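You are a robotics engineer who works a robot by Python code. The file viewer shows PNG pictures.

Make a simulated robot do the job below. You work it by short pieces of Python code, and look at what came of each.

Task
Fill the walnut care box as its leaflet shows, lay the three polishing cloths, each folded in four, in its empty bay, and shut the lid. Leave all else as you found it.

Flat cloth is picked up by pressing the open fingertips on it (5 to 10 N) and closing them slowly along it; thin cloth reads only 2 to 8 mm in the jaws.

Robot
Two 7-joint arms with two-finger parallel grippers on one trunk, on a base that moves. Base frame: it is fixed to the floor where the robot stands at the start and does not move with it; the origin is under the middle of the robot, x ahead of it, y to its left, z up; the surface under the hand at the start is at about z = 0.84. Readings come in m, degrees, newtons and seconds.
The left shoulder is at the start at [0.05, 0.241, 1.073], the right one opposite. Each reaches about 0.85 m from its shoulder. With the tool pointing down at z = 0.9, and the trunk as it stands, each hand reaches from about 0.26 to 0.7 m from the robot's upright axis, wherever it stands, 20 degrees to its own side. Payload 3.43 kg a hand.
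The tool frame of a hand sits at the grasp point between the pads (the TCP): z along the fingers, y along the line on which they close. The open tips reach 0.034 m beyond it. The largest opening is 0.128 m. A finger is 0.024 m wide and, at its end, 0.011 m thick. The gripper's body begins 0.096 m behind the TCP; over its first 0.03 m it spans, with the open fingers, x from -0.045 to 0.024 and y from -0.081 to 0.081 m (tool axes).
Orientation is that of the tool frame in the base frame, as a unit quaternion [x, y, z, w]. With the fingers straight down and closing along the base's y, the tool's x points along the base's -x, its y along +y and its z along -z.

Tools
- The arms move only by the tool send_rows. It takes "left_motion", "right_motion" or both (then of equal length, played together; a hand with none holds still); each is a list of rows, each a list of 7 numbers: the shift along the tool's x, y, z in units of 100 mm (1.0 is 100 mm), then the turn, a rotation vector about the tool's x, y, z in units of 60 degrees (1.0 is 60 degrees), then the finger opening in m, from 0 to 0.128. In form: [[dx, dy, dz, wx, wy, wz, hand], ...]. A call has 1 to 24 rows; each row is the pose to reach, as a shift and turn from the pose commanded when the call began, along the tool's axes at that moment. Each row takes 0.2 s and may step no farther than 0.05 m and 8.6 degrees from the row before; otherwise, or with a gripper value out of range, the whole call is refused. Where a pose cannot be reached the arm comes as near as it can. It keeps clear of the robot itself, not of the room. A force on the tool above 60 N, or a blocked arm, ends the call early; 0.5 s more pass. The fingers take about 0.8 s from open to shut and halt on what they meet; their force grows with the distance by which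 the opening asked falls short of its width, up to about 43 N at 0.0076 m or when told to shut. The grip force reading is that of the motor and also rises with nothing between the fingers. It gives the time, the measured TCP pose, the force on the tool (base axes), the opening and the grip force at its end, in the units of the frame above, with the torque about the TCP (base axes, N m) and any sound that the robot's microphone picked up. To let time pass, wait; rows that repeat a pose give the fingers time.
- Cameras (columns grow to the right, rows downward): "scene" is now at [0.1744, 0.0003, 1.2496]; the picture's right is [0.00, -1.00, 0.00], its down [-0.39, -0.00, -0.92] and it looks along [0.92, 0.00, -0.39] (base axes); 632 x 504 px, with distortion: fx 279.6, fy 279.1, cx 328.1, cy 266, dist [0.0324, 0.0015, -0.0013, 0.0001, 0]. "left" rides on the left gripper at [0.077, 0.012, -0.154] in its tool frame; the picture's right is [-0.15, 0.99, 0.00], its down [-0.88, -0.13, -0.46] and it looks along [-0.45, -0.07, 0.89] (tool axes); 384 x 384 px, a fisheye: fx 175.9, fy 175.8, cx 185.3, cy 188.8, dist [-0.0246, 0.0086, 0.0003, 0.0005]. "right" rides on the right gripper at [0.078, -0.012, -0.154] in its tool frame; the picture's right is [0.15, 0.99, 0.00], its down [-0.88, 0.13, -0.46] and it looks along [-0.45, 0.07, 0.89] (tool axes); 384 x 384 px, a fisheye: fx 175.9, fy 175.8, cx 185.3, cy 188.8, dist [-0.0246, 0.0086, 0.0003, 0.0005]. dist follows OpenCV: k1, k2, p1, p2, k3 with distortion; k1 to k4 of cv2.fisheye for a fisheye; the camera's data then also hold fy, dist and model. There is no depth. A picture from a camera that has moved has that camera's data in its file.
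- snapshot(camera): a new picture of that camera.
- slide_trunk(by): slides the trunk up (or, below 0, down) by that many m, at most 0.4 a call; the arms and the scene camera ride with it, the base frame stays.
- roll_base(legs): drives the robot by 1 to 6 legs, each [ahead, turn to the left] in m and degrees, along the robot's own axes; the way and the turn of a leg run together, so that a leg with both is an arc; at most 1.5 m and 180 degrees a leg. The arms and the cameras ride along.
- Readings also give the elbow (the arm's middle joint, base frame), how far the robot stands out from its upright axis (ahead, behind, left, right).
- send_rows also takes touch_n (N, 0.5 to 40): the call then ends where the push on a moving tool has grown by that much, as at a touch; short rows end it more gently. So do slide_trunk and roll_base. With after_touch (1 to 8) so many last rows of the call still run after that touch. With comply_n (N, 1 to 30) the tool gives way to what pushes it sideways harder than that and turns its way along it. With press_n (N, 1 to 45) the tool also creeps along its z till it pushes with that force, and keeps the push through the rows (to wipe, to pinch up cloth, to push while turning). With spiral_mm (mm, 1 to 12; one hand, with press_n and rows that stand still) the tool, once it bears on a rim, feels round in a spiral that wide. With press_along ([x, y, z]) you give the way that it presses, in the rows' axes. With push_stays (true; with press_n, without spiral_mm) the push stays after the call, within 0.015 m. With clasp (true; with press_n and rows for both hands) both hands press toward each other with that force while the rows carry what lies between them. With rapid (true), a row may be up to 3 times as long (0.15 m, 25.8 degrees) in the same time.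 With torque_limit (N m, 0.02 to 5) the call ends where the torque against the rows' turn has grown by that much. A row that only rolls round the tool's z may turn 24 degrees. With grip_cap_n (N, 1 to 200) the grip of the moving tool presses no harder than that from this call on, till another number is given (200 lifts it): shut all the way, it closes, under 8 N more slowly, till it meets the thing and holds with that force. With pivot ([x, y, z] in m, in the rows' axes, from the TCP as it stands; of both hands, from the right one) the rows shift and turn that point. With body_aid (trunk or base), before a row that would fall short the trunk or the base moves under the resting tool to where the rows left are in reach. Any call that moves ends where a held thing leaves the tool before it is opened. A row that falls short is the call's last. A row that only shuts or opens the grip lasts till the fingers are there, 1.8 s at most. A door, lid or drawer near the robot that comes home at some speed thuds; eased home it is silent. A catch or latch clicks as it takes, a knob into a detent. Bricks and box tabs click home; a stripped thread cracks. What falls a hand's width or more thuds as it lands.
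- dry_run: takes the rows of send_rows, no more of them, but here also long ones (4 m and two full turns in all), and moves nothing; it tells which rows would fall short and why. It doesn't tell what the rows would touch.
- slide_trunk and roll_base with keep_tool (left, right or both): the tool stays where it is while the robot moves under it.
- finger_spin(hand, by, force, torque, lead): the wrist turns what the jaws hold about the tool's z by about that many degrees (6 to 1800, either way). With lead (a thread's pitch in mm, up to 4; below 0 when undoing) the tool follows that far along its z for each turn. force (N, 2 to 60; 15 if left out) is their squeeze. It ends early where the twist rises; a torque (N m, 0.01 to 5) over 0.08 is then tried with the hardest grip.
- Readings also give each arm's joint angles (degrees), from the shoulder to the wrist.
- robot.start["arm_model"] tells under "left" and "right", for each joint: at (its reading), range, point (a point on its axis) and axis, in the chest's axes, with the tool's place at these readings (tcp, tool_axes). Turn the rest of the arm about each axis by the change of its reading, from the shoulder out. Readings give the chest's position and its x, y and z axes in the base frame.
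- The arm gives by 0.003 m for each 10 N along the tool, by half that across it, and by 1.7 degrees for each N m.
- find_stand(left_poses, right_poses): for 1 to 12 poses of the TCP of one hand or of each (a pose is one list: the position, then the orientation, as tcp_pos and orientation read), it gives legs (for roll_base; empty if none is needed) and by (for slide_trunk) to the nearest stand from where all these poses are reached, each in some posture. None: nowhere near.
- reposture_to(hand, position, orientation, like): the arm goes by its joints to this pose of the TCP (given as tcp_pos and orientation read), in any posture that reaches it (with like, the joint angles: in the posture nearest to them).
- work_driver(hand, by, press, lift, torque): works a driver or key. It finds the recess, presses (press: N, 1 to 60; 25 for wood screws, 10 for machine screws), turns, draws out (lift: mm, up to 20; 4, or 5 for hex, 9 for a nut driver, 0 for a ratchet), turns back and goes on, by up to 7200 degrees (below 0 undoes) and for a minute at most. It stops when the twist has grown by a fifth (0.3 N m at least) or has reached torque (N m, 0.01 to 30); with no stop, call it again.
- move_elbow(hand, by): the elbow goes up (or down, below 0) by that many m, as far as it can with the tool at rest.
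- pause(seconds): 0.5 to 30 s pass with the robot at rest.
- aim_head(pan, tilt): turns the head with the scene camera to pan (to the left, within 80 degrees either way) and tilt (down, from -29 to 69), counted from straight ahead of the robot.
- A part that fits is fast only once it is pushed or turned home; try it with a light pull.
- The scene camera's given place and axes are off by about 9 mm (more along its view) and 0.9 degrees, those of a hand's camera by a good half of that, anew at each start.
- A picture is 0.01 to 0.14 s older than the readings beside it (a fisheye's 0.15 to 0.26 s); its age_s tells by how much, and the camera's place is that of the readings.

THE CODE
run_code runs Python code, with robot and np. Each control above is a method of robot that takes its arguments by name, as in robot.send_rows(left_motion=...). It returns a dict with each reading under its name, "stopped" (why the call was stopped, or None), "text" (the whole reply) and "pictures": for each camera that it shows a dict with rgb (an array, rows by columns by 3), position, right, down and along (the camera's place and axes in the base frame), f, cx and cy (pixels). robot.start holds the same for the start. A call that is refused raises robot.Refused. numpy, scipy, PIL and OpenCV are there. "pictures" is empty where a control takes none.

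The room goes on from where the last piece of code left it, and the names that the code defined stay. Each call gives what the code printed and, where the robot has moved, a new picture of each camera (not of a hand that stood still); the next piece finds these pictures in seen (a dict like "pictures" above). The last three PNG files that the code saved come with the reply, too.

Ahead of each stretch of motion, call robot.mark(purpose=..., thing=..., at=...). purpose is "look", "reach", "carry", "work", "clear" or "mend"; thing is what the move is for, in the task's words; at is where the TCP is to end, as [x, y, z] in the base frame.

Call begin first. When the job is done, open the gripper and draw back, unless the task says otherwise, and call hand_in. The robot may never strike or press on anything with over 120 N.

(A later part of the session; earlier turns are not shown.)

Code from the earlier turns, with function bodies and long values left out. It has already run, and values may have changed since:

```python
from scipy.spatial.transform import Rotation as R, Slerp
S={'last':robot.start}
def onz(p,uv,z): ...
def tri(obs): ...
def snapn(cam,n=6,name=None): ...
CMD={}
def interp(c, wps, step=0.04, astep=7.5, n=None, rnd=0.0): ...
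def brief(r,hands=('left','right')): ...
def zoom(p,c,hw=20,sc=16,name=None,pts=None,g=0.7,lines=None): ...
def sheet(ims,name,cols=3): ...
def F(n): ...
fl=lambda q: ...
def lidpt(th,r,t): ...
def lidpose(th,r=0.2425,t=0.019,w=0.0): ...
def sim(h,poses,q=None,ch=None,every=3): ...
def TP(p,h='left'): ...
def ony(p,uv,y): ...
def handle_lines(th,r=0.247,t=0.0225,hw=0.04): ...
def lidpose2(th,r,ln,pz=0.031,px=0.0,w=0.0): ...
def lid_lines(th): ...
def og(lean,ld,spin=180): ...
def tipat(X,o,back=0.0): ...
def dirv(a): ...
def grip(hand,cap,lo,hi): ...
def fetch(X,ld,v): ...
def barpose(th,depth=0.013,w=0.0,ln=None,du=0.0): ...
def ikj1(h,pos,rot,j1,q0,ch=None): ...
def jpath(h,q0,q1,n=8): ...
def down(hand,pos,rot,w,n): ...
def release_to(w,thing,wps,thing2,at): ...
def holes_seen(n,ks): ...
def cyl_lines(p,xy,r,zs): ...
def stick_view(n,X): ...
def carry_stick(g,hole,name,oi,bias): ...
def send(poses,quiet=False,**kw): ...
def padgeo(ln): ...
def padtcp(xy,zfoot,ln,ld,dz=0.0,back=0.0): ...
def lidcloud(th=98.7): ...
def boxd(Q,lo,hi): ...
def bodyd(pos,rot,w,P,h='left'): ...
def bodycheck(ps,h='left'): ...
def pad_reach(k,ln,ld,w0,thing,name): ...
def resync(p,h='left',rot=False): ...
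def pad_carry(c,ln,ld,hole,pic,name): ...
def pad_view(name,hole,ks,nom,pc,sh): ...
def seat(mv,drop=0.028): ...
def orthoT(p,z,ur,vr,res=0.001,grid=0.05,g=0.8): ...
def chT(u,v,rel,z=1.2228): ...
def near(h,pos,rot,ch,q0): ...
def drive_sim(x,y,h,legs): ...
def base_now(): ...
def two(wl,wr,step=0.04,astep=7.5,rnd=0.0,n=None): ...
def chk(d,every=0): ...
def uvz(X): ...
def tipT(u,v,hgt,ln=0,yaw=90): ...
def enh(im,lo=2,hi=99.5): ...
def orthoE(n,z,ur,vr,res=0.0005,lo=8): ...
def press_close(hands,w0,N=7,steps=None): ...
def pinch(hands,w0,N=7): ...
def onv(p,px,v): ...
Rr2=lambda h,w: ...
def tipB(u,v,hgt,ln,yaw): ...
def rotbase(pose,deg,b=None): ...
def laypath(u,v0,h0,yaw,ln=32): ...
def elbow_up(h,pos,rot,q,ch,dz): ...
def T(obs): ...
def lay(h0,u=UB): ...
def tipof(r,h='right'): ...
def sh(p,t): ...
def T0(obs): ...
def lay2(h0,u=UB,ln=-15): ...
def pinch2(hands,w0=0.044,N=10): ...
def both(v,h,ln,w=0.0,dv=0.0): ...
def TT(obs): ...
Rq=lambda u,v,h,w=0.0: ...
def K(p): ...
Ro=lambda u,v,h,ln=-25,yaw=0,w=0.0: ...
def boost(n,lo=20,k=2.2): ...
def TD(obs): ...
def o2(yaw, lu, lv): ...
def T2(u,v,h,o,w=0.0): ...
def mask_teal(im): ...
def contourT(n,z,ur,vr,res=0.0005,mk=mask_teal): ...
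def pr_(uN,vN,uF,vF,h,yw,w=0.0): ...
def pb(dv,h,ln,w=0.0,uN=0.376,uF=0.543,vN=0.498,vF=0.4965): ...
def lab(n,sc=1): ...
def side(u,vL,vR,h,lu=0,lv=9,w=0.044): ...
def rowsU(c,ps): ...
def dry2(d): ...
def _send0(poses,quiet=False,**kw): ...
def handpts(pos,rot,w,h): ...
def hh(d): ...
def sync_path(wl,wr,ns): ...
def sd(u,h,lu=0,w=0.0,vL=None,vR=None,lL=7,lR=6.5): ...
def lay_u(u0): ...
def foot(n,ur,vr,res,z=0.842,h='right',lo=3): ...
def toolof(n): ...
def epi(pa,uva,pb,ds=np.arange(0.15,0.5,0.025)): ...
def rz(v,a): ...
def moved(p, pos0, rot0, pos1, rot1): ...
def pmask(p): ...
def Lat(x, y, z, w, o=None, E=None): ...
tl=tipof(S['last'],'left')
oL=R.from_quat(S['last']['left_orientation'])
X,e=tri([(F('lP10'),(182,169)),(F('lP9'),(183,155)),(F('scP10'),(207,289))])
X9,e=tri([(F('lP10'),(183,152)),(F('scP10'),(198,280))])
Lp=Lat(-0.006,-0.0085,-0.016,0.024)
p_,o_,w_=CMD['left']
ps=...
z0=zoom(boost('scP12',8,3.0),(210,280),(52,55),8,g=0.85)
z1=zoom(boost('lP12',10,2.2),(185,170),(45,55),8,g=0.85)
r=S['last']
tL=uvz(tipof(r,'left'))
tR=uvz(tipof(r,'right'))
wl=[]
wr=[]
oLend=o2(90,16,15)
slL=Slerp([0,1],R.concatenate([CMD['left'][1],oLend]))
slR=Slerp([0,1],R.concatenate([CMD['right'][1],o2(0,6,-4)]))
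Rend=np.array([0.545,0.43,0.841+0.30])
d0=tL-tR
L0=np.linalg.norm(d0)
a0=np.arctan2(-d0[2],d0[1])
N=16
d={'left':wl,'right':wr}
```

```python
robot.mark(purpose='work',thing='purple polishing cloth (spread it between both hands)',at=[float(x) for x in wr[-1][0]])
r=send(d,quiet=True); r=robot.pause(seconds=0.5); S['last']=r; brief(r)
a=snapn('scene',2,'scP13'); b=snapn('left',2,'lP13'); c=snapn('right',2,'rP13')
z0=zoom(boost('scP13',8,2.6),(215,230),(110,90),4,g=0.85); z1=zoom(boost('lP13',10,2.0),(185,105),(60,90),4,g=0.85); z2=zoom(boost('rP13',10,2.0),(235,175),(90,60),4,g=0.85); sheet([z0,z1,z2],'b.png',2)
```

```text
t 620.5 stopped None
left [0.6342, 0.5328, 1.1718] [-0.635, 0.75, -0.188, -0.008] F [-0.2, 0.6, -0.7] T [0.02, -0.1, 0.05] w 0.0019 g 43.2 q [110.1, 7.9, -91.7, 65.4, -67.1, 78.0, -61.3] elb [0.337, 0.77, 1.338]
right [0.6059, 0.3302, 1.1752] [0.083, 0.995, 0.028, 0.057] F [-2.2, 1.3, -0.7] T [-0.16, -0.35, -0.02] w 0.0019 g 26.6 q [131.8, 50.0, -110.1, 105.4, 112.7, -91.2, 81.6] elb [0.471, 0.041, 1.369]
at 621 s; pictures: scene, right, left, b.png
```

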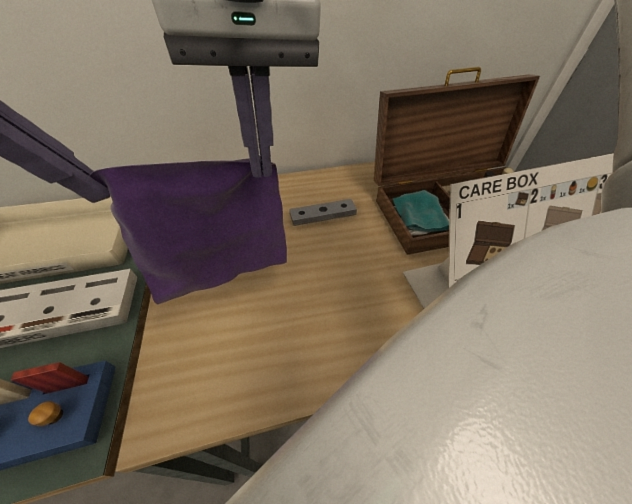

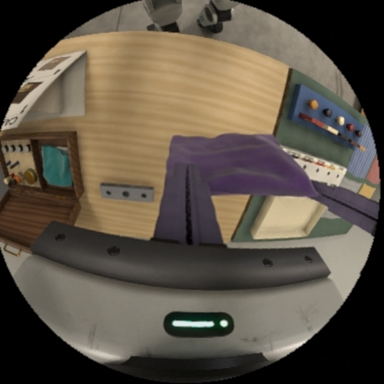

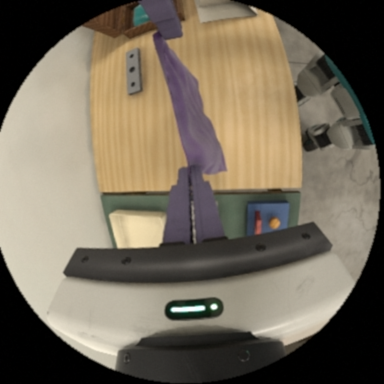

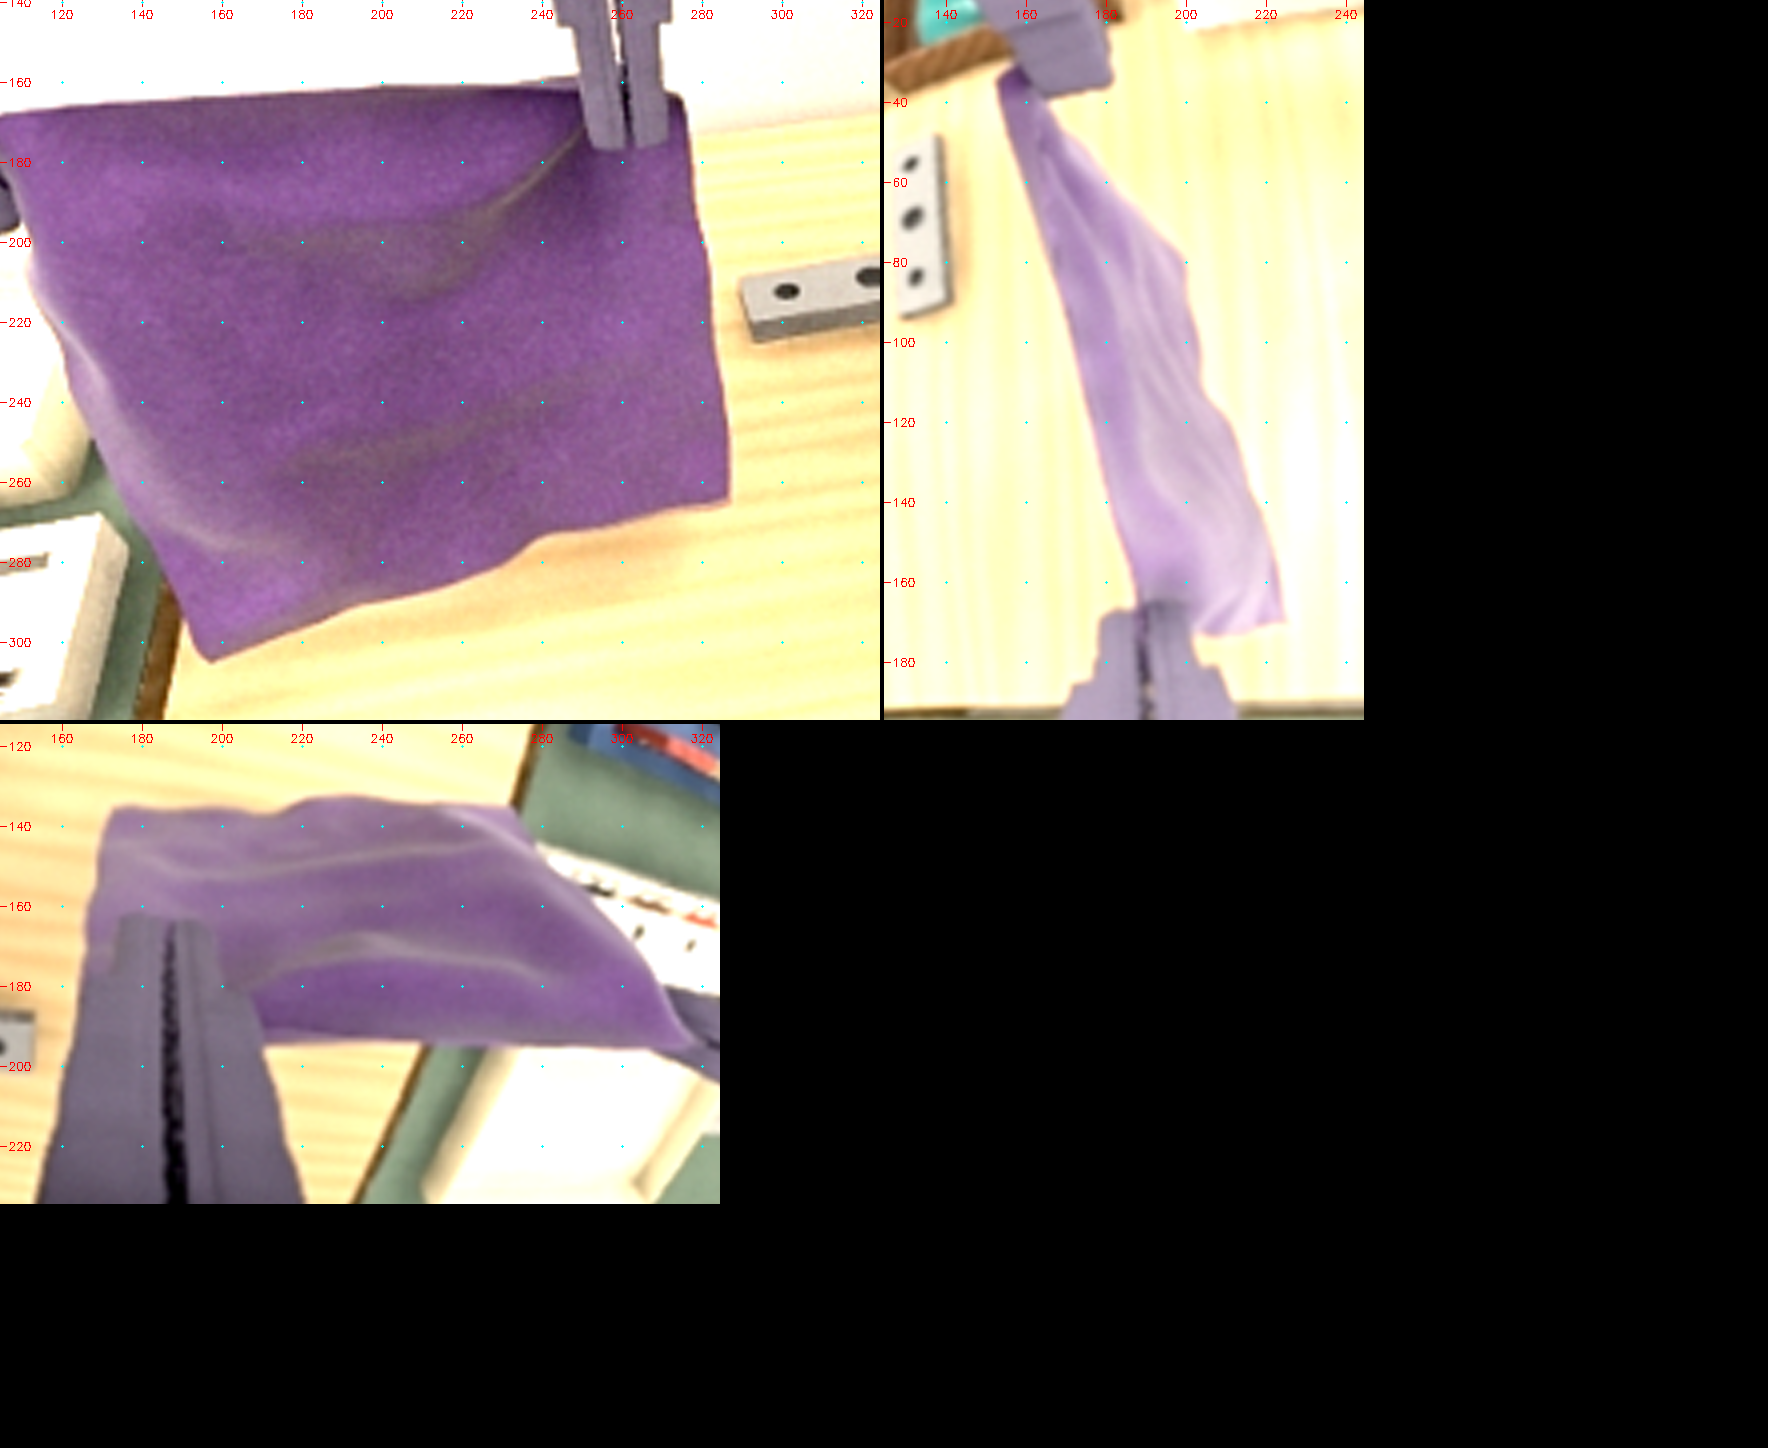

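```python
def pp(u,h,gap=0.207,luL=18,luR=12,w=0.0,vR=0.42):
    return T2(u+0.006,vR+gap,h,o2(90,luL,14),w),T2(u,vR,h,o2(0,luR,-4),w)
P=[pp(0.59,0.275,0.202,20,8,vR=0.425),pp(0.605,0.24,0.207,21,10),pp(0.59,0.205),pp(0.545,0.14),pp(0.485,0.075),pp(0.425,0.032,luL=17),pp(0.385,0.014,luL=16),pp(0.357,0.008,luL=16)]
d=two([p[0] for p in P],[p[1] for p in P],step=0.024,rnd=0.6); print(len(d['left'])); m=hh(d); chk(d); dry2(d)
```

```text
19
hand-hand [0.069 0.072 0.074 0.075 0.075 0.076 0.076 0.076 0.076 0.076 0.076 0.076
 0.076 0.076 0.076 0.076 0.076 0.077 0.077]
left min clearance [0.707 0.543 0.479] max err 0.0 end q [  92.   30. -118.  116. -110.   46.  -27.]
body: lid 0.539 leaflet 0.411
right min clearance [0.129 0.129 0.252] max err 0.007 end q [  89.   36. -122.  142.   52.  -79.  144.]
body: lid 0.341 leaflet 0.183
every row is in reach
at 623 s; pictures: scene
```

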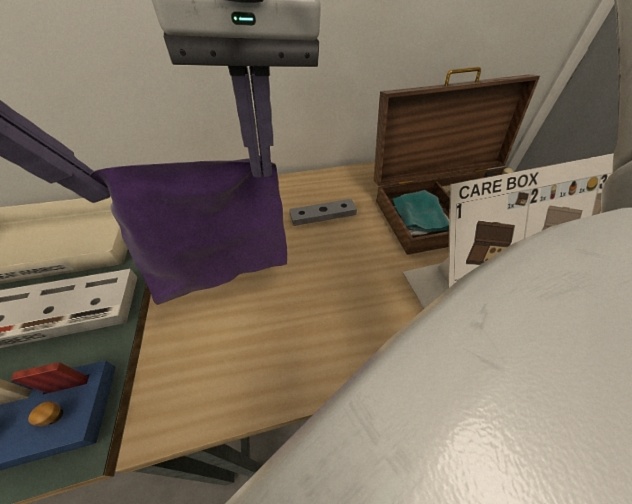

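```python
def pp(u,h,gap=0.207,luL=18,luR=4,w=0.0,vR=0.425,lvR=-1):
    return T2(u+0.008,vR+gap,h,o2(90,luL,14),w),T2(u,vR,h,o2(0,luR,lvR),w)
P=[pp(0.59,0.275,0.202,20,6,lvR=-3),pp(0.605,0.24,0.207,21,6),pp(0.59,0.205),pp(0.545,0.14),pp(0.485,0.075,luR=2),pp(0.425,0.032,luL=17,luR=0),pp(0.385,0.014,luL=16,luR=0,lvR=1),pp(0.357,0.008,luL=16,luR=0,lvR=2)]
d=two([p[0] for p in P],[p[1] for p in P],step=0.024,rnd=0.6); m=hh(d); chk(d); dry2(d)
robot.mark(purpose='work',thing='purple polishing cloth (lay it out flat)',at=[float(x) for x in P[-1][1][0]])
r=send(d)
a=snapn('scene',4,'scP14'); b=snapn('left',4,'lP14'); c=snapn('right',4,'rP14')
sheet([orthoE(n,0.842,(0.31,0.66),(0.36,0.68),0.0006,lo=3) for n in ['scP14','lP14','rP14']],'c.png')
```

```text
hand-hand [0.068 0.07  0.069 0.068 0.068 0.068 0.068 0.068 0.068 0.069 0.069 0.07
 0.07  0.071 0.071 0.071 0.067 0.064 0.062]
left min clearance [0.707 0.548 0.482] max err 0.0 end q [  92.   31. -118.  116. -109.   46.  -28.]
body: lid 0.542 leaflet 0.416
right min clearance [0.168 0.159 0.265] max err 0.0 end q [  99.   35. -126.  134.   75.  -65.  129.]
body: lid 0.340 leaflet 0.196
every row is in reach
t 626.8 stopped None
left [0.459, 0.5713, 0.8797] [-0.637, 0.749, -0.183, -0.002] F [0.9, -1.4, -0.9] T [-0.17, 0.08, -0.12] w 0.0019 g 43.4 q [90.8, 31.1, -117.3, 115.8, -110.0, 45.7, -27.7] elb [0.28, 0.879, 1.227]
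right [0.4256, 0.3602, 0.8828] [0.084, 0.996, -0.015, 0.001] F [-1.1, 2.5, -0.2] T [0.17, -0.11, 0.03] w 0.0019 g 27.1 q [98.7, 35.5, -126.0, 133.5, 73.9, -64.5, 129.3] elb [0.542, 0.129, 1.26]
  > left joints allow a turn about the tool's z of: [160.0, -260.0]
  > right joints allow a turn about the tool's z of: [50.0, -310.0]
at 627 s; pictures: scene, right, left, c.png
```

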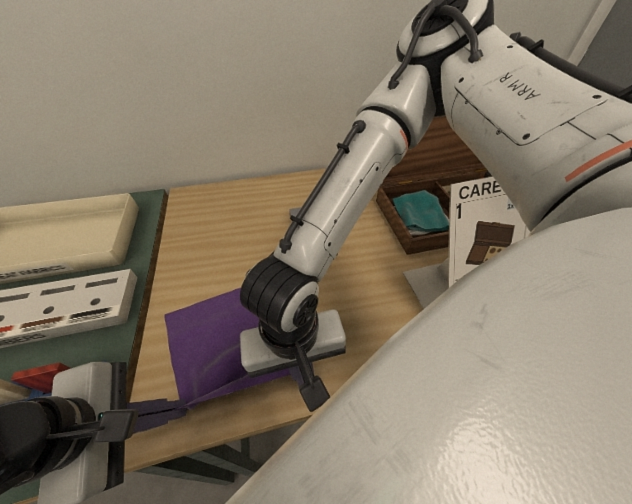

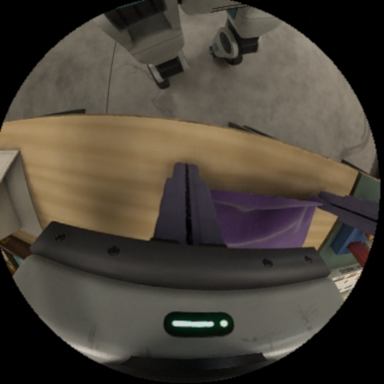

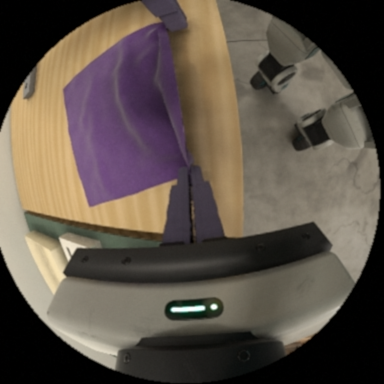

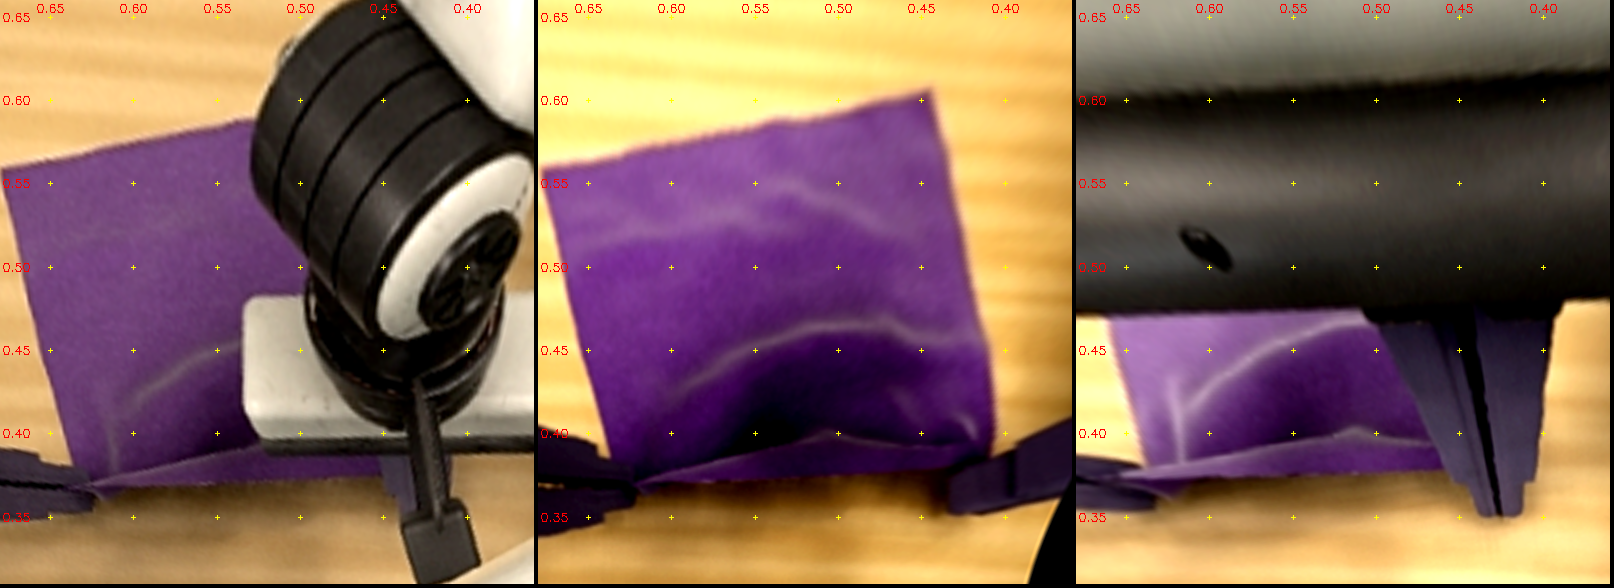

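```python
z1=zoom(boost('lP14',10,2.0),(150,115),(75,105),5,g=0.85); z2=zoom(boost('rP14',10,2.0),(265,210),(70,45),7,g=0.85); z0=zoom(boost('scP14',8,2.8),(220,375),(70,45),7,g=0.85)
sheet([z1],'a.png',1); sheet([z0,z2],'b.png',1)
for uv in [(89,206),(64,91),(161,24)]: print(uv,uvz(np.ravel(onz(F('lP14'),uv,0.842))))
print(uvz(tipof(S['last'],'left')),uvz(tipof(S['last'],'right')))
```

```text
(89, 206) [0.5588 0.6781 0.842 ]
(64, 91) [0.6004 0.4523 0.842 ]
(161, 24) [0.3874 0.4138 0.842 ]
[0.3655 0.6325 0.848 ] [0.359  0.4257 0.8488]
at 627 s; pictures: a.png, b.png
```

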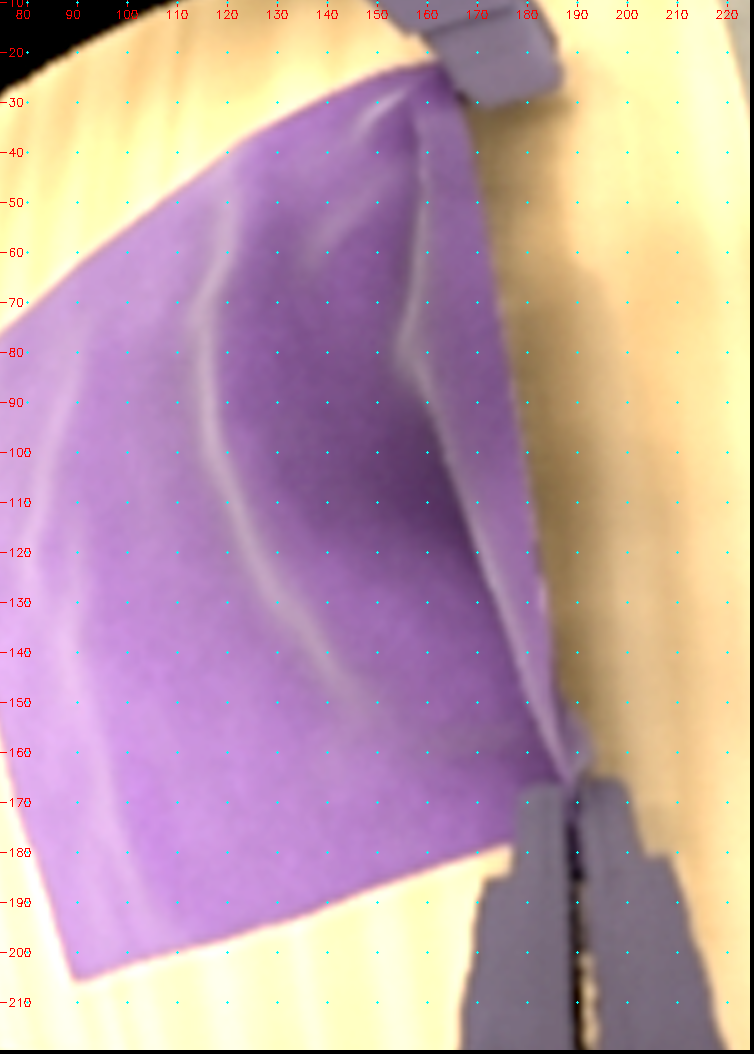

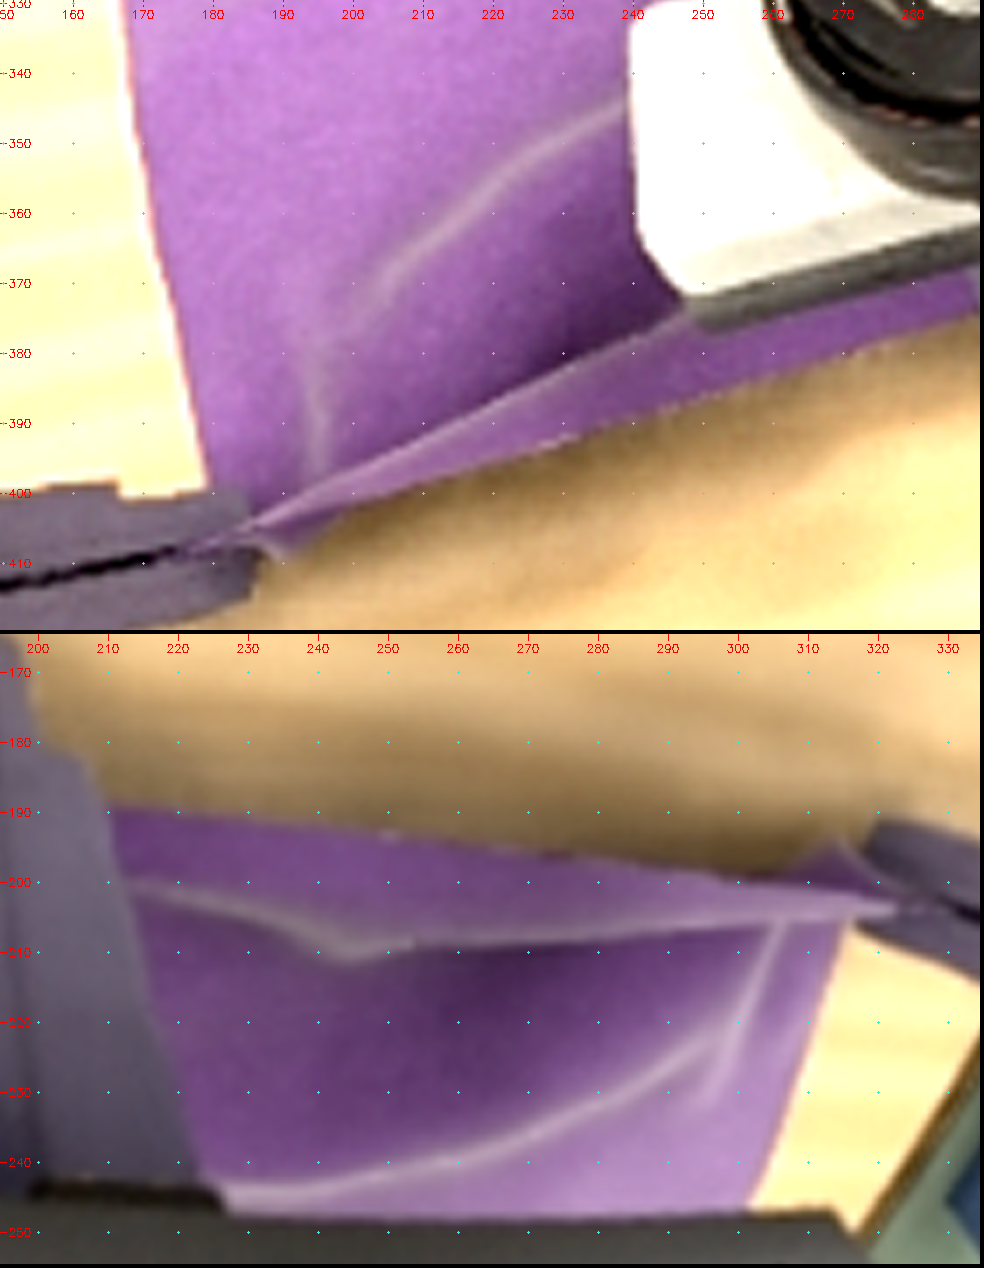

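```python
P=[pp(0.357,0.009,luL=16,luR=0,lvR=2,w=0.014),pp(0.353,0.012,luL=16,luR=0,lvR=2,w=0.02),pp(0.345,0.024,luL=15,luR=0,lvR=2,w=0.02),pp(0.345,0.05,luL=13,luR=0,lvR=2,w=0.02)]
d={'left':[p[0] for p in P],'right':[p[1] for p in P]}
L2=interp(P[-1][0],[T2(0.385,0.64,0.085,o2(95,6,9),0.035),T2(0.443,0.631,0.075,o2(100.7,0,0),0.044)],n=13,rnd=0.8)
R2=interp(P[-1][1],[T2(0.40,0.425,0.09,o2(45,0,0),0.035),T2(0.4775,0.4465,0.075,o2(100.7,0,0),0.044)],n=13,rnd=0.8)
d['left']+=L2; d['right']+=R2
m=hh(d); chk(d); dry2(d); assert m>0.025
robot.mark(purpose='clear',thing='purple polishing cloth (let go, then over its middle line)',at=[float(x) for x in R2[-1][0]])
r=send(d)
a=snapn('scene',6,'scP15'); b=snapn('left',6,'lP15'); c=snapn('right',6,'rP15')
sheet([orthoE(n,0.842,(0.30,0.64),(0.37,0.71),0.0006,lo=3) for n in ['scP15','lP15','rP15']],'c.png')
```

```text
hand-hand [0.062 0.062 0.061 0.059 0.061 0.066 0.059 0.054 0.053 0.053 0.053 0.054
 0.057 0.055 0.046 0.039 0.032]
left min clearance [0.717 0.484 0.474] max err 0.0 end q [  99.    6. -111.   83.  -78.   72.  -36.]
body: lid 0.553 leaflet 0.365
right min clearance [0.169 0.166 0.27 ] max err 0.0001 end q [ 108.   45. -121.  117.   94.  -68.   -2.]
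body: lid 0.391 leaflet 0.175
every row is in reach
t 631.5 stopped None
left [0.5433, 0.5488, 0.9483] [0.715, -0.699, 0.001, 0.001] F [-1.3, 0.5, 0.3] T [-0.14, -0.47, 0.08] w 0.0429 g 0.1 q [98.9, 6.0, -110.5, 82.9, -78.2, 71.9, -35.6] elb [0.356, 0.767, 1.273]
right [0.547, 0.3596, 0.9501] [0.715, -0.699, 0.003, -0.001] F [-0.8, 0.6, -2.0] T [-0.07, -0.08, 0.04] w 0.0448 g 0.1 q [107.7, 44.8, -120.2, 117.5, 93.2, -69.0, -2.1] elb [0.521, 0.08, 1.293]
  > left joints allow a turn about the tool's z of: [130.0, -230.0]
  > right joints allow a turn about the tool's z of: [180.0, -170.0]
at 632 s; pictures: scene, right, left, c.png
```

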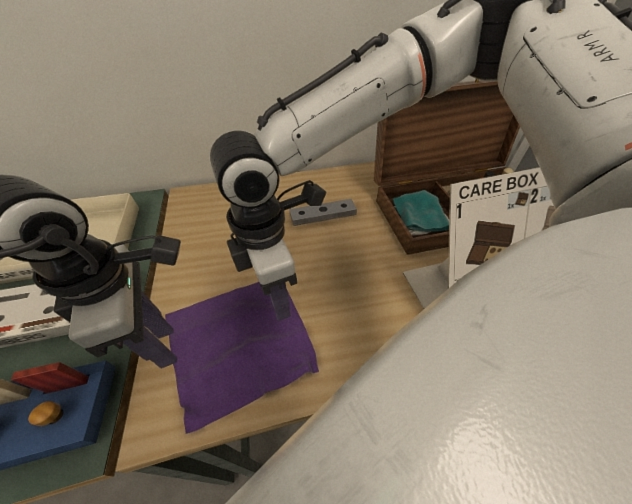

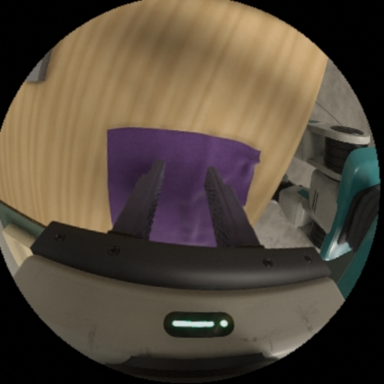

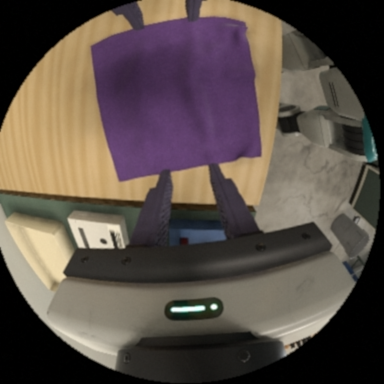

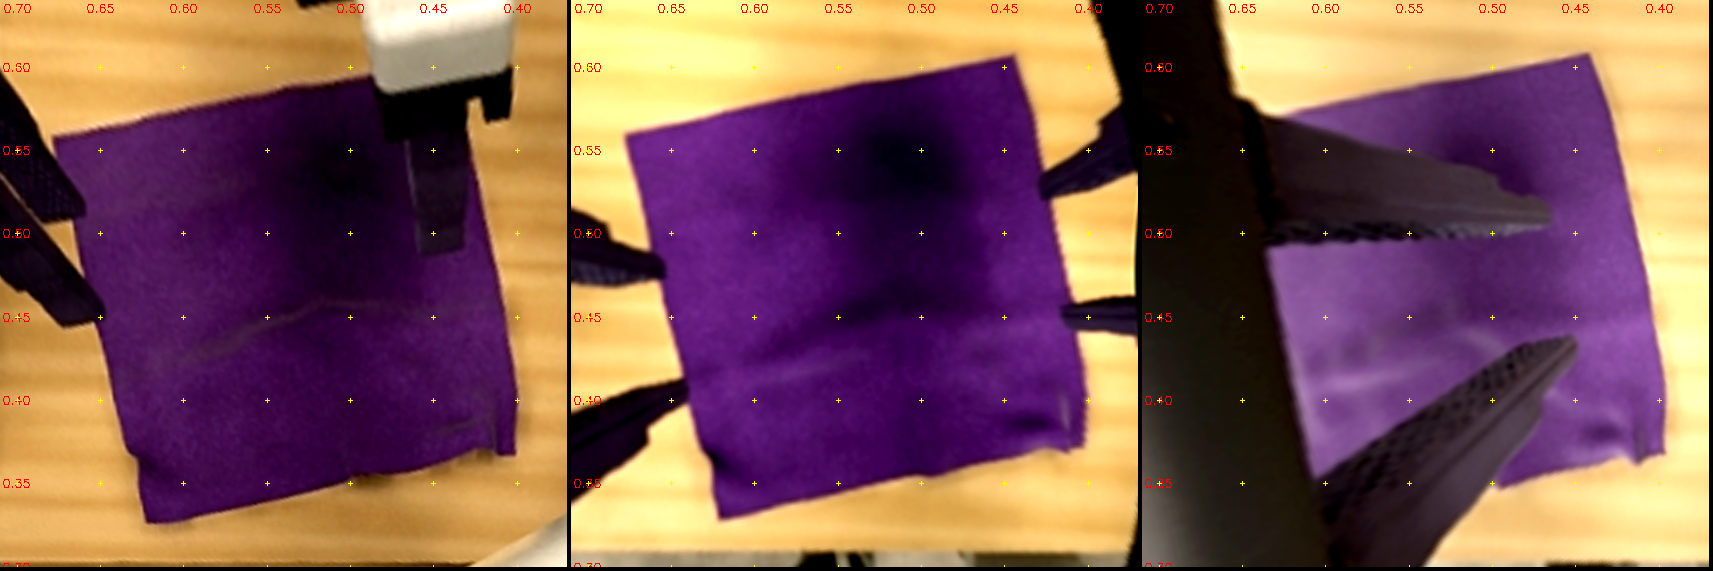

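```python
oy=o2(101,0,0)
AL=np.array([0.448,0.626]); AR=np.array([0.4835,0.441])
Lp=T2(*AL,0.006,oy,0.042); Rp=T2(*AR,0.006,oy,0.042)
d=two([T2(*AL,0.04,oy,0.042),Lp],[T2(*AR,0.04,oy,0.042),Rp],n=4); assert hh(d)>0.025
robot.mark(purpose='reach',thing='purple polishing cloth (pinch its middle line)',at=[float(x) for x in Rp[0]])
r=send(d,quiet=True)
r=pinch2(['left','right'],w0=0.042,N=10); brief(r)
a=snapn('scene',6,'scP16'); b=snapn('left',6,'lP16'); c=snapn('right',6,'rP16')
sheet([orthoE(n,0.842,(0.30,0.64),(0.37,0.71),0.0006,lo=3) for n in ['scP16','lP16','rP16']],'c.png')
```

```text
hand-hand [0.032 0.032 0.032 0.032]
pinched [('left', 0.8752, 11.5, 0.0072, 5.3), ('right', 0.8751, 10.3, 0.0023, 23.0)] 640.5
t 640.5 stopped None
left [0.5478, 0.5423, 0.8752] [0.716, -0.698, 0.0, -0.004] F [-0.3, 2.2, 11.5] T [-0.21, -0.01, -0.19] w 0.0072 g 5.3 q [90.8, 2.1, -114.6, 76.9, -83.5, 66.5, -35.6] elb [0.366, 0.749, 1.229]
right [0.5511, 0.354, 0.8751] [0.716, -0.698, 0.001, -0.001] F [-4.1, 0.5, 10.3] T [-0.23, -0.05, -0.02] w 0.0023 g 23.0 q [98.4, 42.8, -124.4, 112.8, 84.4, -61.2, -1.6] elb [0.532, 0.092, 1.256]
at 641 s; pictures: scene, right, left, c.png
```

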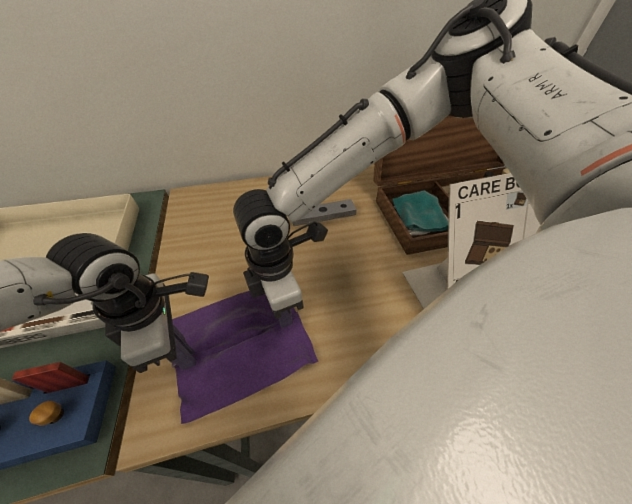

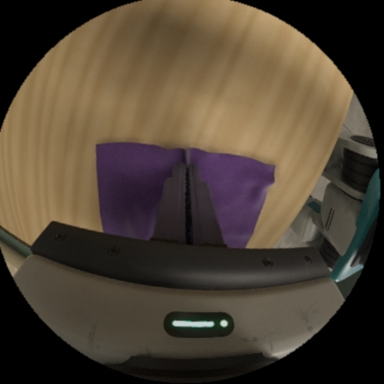

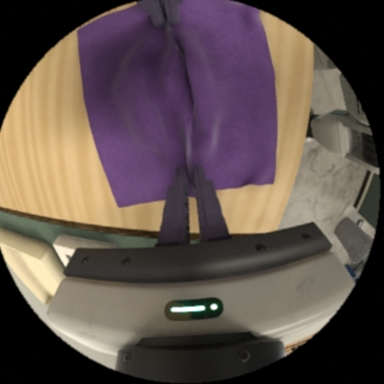

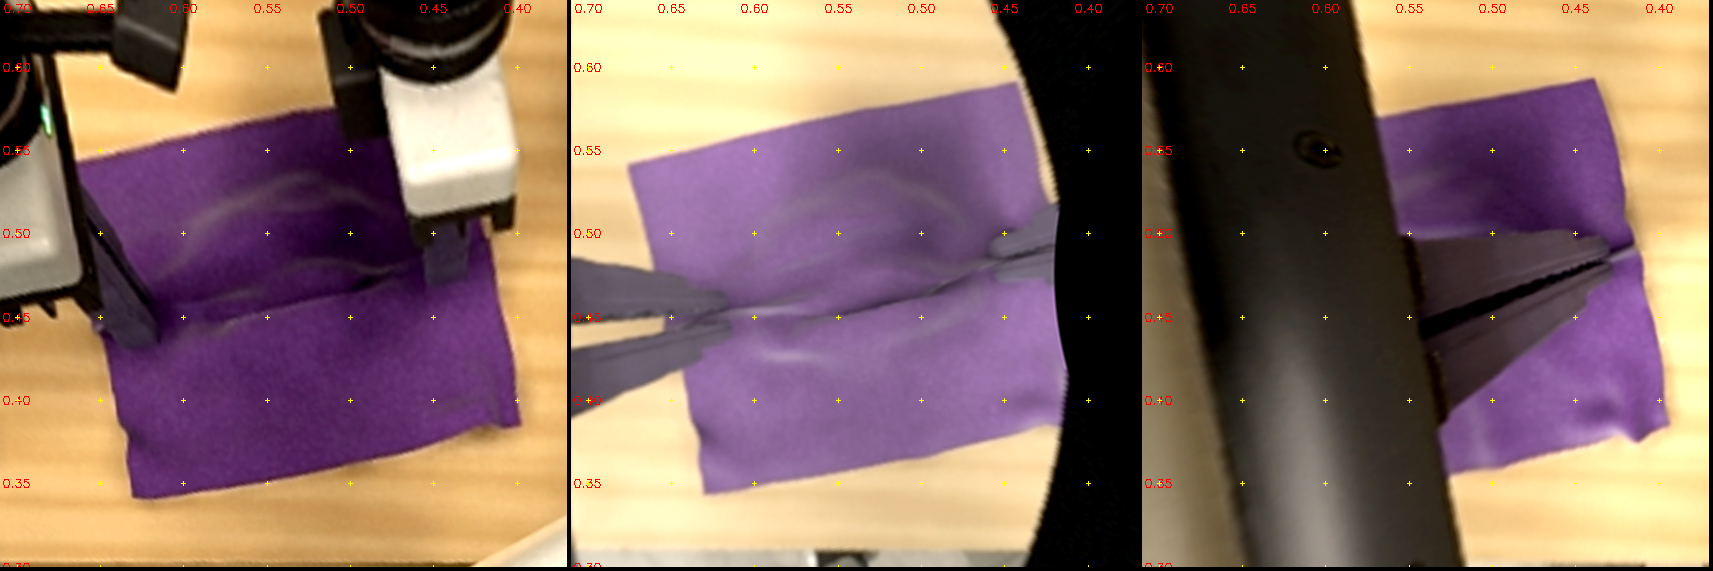

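```python
def f1(u,h,lu,yw=90,vc=0.52,w=0.0,gap=0.188):
    e=np.array([np.cos(np.radians(yw)),np.sin(np.radians(yw))])*gap/2
    return T2(u+e[0],vc+e[1],h,o2(yw,lu,2),w),T2(u-e[0],vc-e[1],h,o2(yw,lu,-1),w)
u0=0.39
P=[f1(0.465,0.05,0,101,0.533),f1(0.455,0.115,0,99,0.531),f1(0.42,0.138,-5,93,0.524),f1(u0,0.125,-12),f1(u0+0.008,0.104,-15),f1(u0+0.04,0.064,-14),f1(u0+0.078,0.033,-12),f1(u0+0.115,0.016,-9)]
d=sync_path([p[0] for p in P],[p[1] for p in P],[2,3,2,2,2,3,3,3]); m=hh(d); chk(d); dry2(d); assert m>0.025
robot.mark(purpose='work',thing='purple polishing cloth (first fold)',at=[float(x) for x in P[-1][1][0]])
r=send({h:d[h][:9] for h in d},quiet=True); print(r['left_width'],r['right_width'],r['left_ft_force'],r['right_ft_force'])
a=snapn('scene',2,'scP17'); b=snapn('left',2,'lP17'); c=snapn('right',2,'rP17'); drest={h:d[h][9:] for h in d}
```

```text
hand-hand [0.037 0.042 0.042 0.042 0.042 0.042 0.042 0.042 0.042 0.042 0.042 0.042
 0.042 0.042 0.042 0.042 0.042 0.042 0.042 0.042]
left min clearance [0.596 0.468 0.459] max err 0.0001 end q [  84.  -17. -110.   32.  -73.   83.  -72.]
body: lid 0.490 leaflet 0.352
right min clearance [0.153 0.137 0.265] max err 0.0 end q [  99.   48. -122.  104.  100.  -64.  -10.]
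body: lid 0.332 leaflet 0.154
every row is in reach
0.0 0.0023 [0.9, 0.3, -2.9] [-1.1, 0.5, -1.0]
at 642 s; pictures: scene, right, left
```

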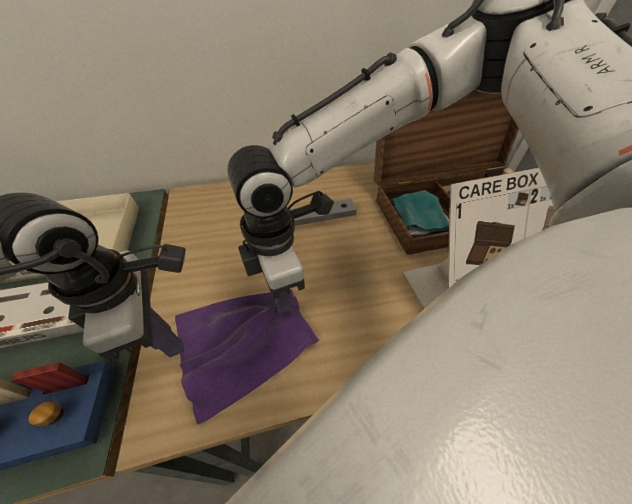

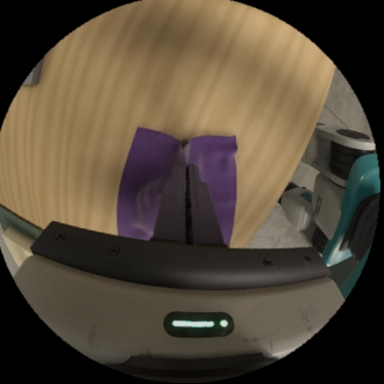

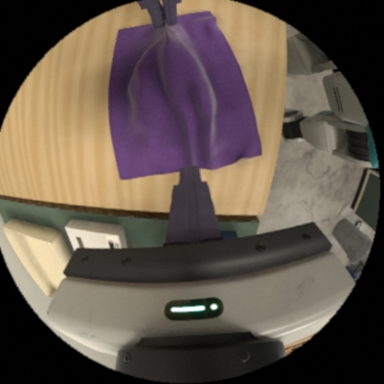

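```python
r=S['last']; brief(r); print(uvz(tipof(r,'left')),uvz(tipof(r,'right')))
a=snapn('scene',6,'scP17'); b=snapn('left',6,'lP17'); c=snapn('right',6,'rP17')
sheet([orthoE(n,0.842,(0.30,0.64),(0.37,0.71),0.0006,lo=3) for n in ['scP17','lP17','rP17']],'c.png')
z1=zoom(boost('lP16',10,2.0),(192,170),(50,50),8,g=0.85); z0=zoom(boost('scP16',8,3.0),(200,355),(45,45),8,g=0.85); sheet([z0,z1],'a.png',2)
```

```text
t 641.3 stopped stopped in row 3 (left hand): the held thing left the tool; the commanded pose is now the measured one
left [0.5441, 0.5428, 0.9319] [0.715, -0.699, 0.012, 0.012] F [0.9, 0.3, -2.9] T [0.03, 0.07, -0.14] w 0.0 g 23.8 q [96.2, 6.1, -110.1, 82.2, -79.6, 70.1, -35.8] elb [0.357, 0.768, 1.259]
right [0.548, 0.3509, 0.9332] [0.713, -0.701, -0.003, -0.011] F [-1.1, 0.5, -1.0] T [-0.01, -0.07, -0.13] w 0.0023 g 22.8 q [105.1, 47.3, -120.6, 118.4, 89.3, -67.1, -2.0] elb [0.519, 0.068, 1.28]
  > left joints allow a turn about the tool's z of: [130.0, -230.0]
  > right joints allow a turn about the tool's z of: [170.0, -170.0]
  > stopped in row 3 (left hand): the held thing left the tool; the commanded pose is now the measured one
[0.4451 0.6256 0.8979] [0.4813 0.4389 0.8992]
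at 642 s; pictures: c.png, a.png
```

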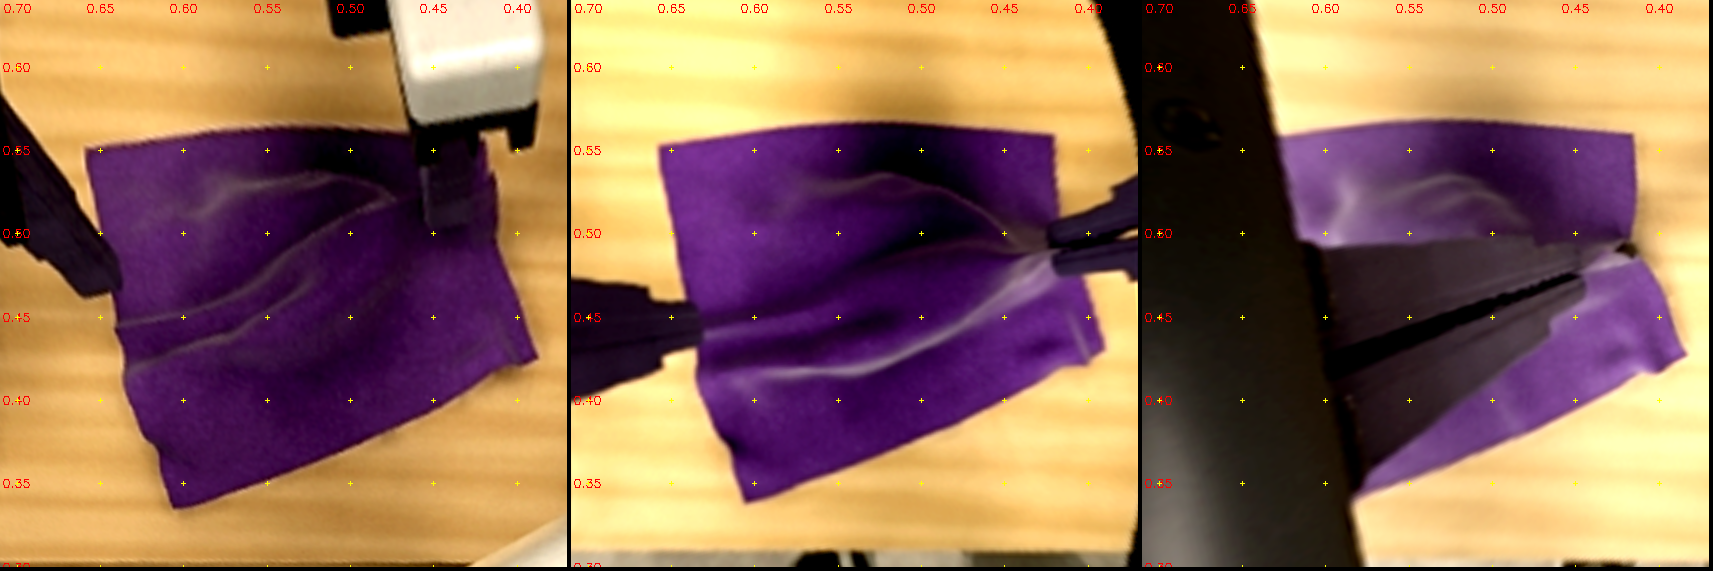

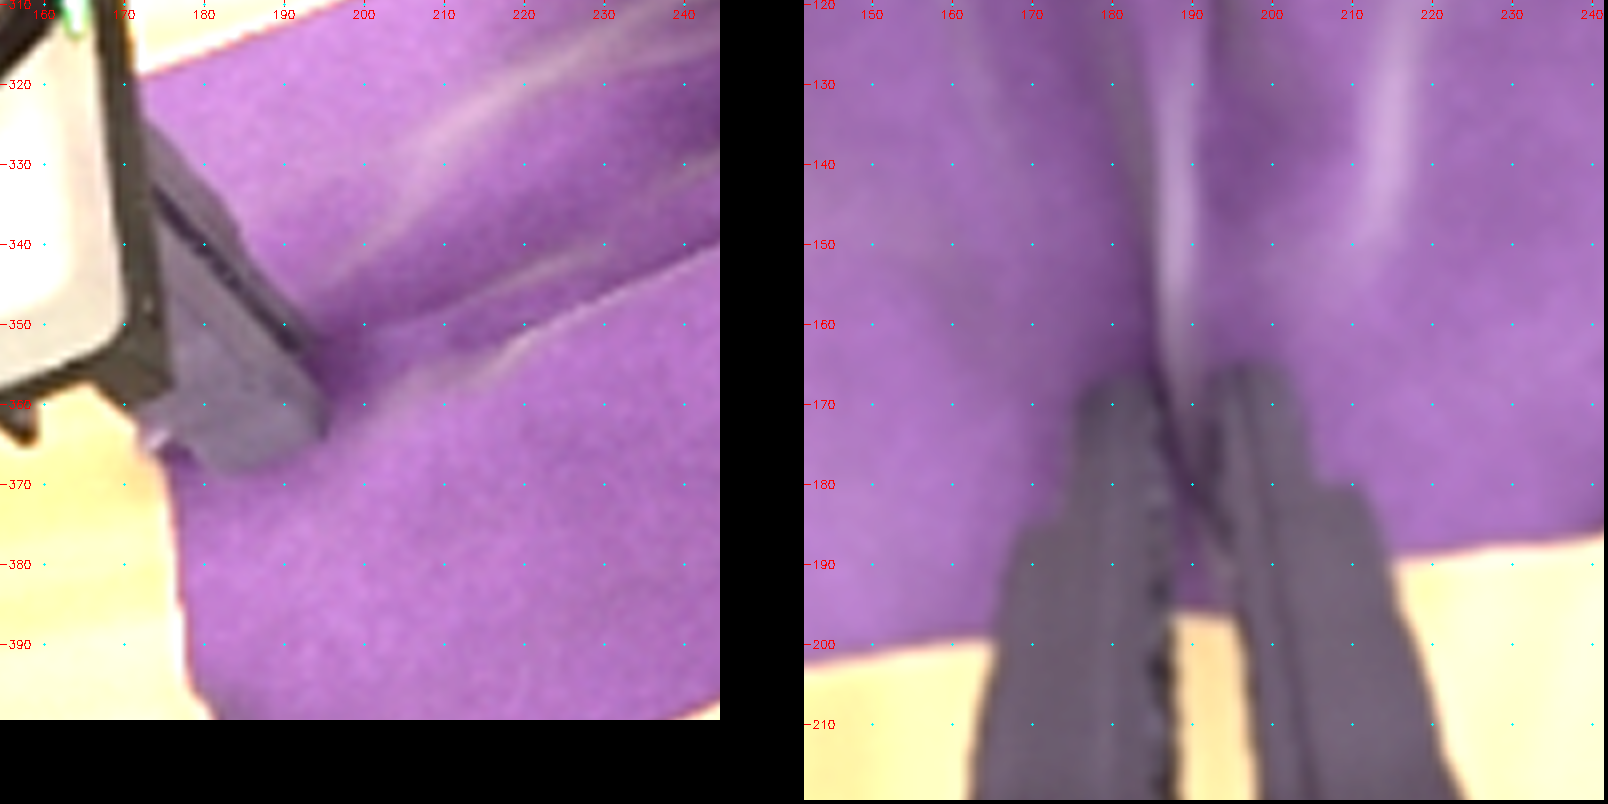

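```python
CMD['right'][2]=0.0
oy=o2(103,0,2)
Lp=T2(0.444,0.610,0.028,oy,0.046); Rp=T2(0.482,0.439,0.055,o2(101,0,-6),0.0)
d=two([Lp],[Rp],n=4); m=hh(d); assert m>0.02
robot.mark(purpose='mend',thing='purple polishing cloth (pinch its middle line anew with the left hand)',at=[float(x) for x in Lp[0]])
r=send(d,quiet=True); print(r['right_width'],r['left_width'],r['stopped'])
a=snapn('scene',6,'scP18'); b=snapn('left',8,'lP18')
z0=zoom(boost('scP18',8,3.2),(200,365),(45,60),7,g=0.85)
sheet([foot('lP18',(0.32,0.57),(0.53,0.68),0.0003,h='left'),z0],'a.png',2)
```

```text
hand-hand [0.045 0.044 0.043 0.042]
0.0023 0.046 None
at 643 s; pictures: scene, right, left, a.png
```

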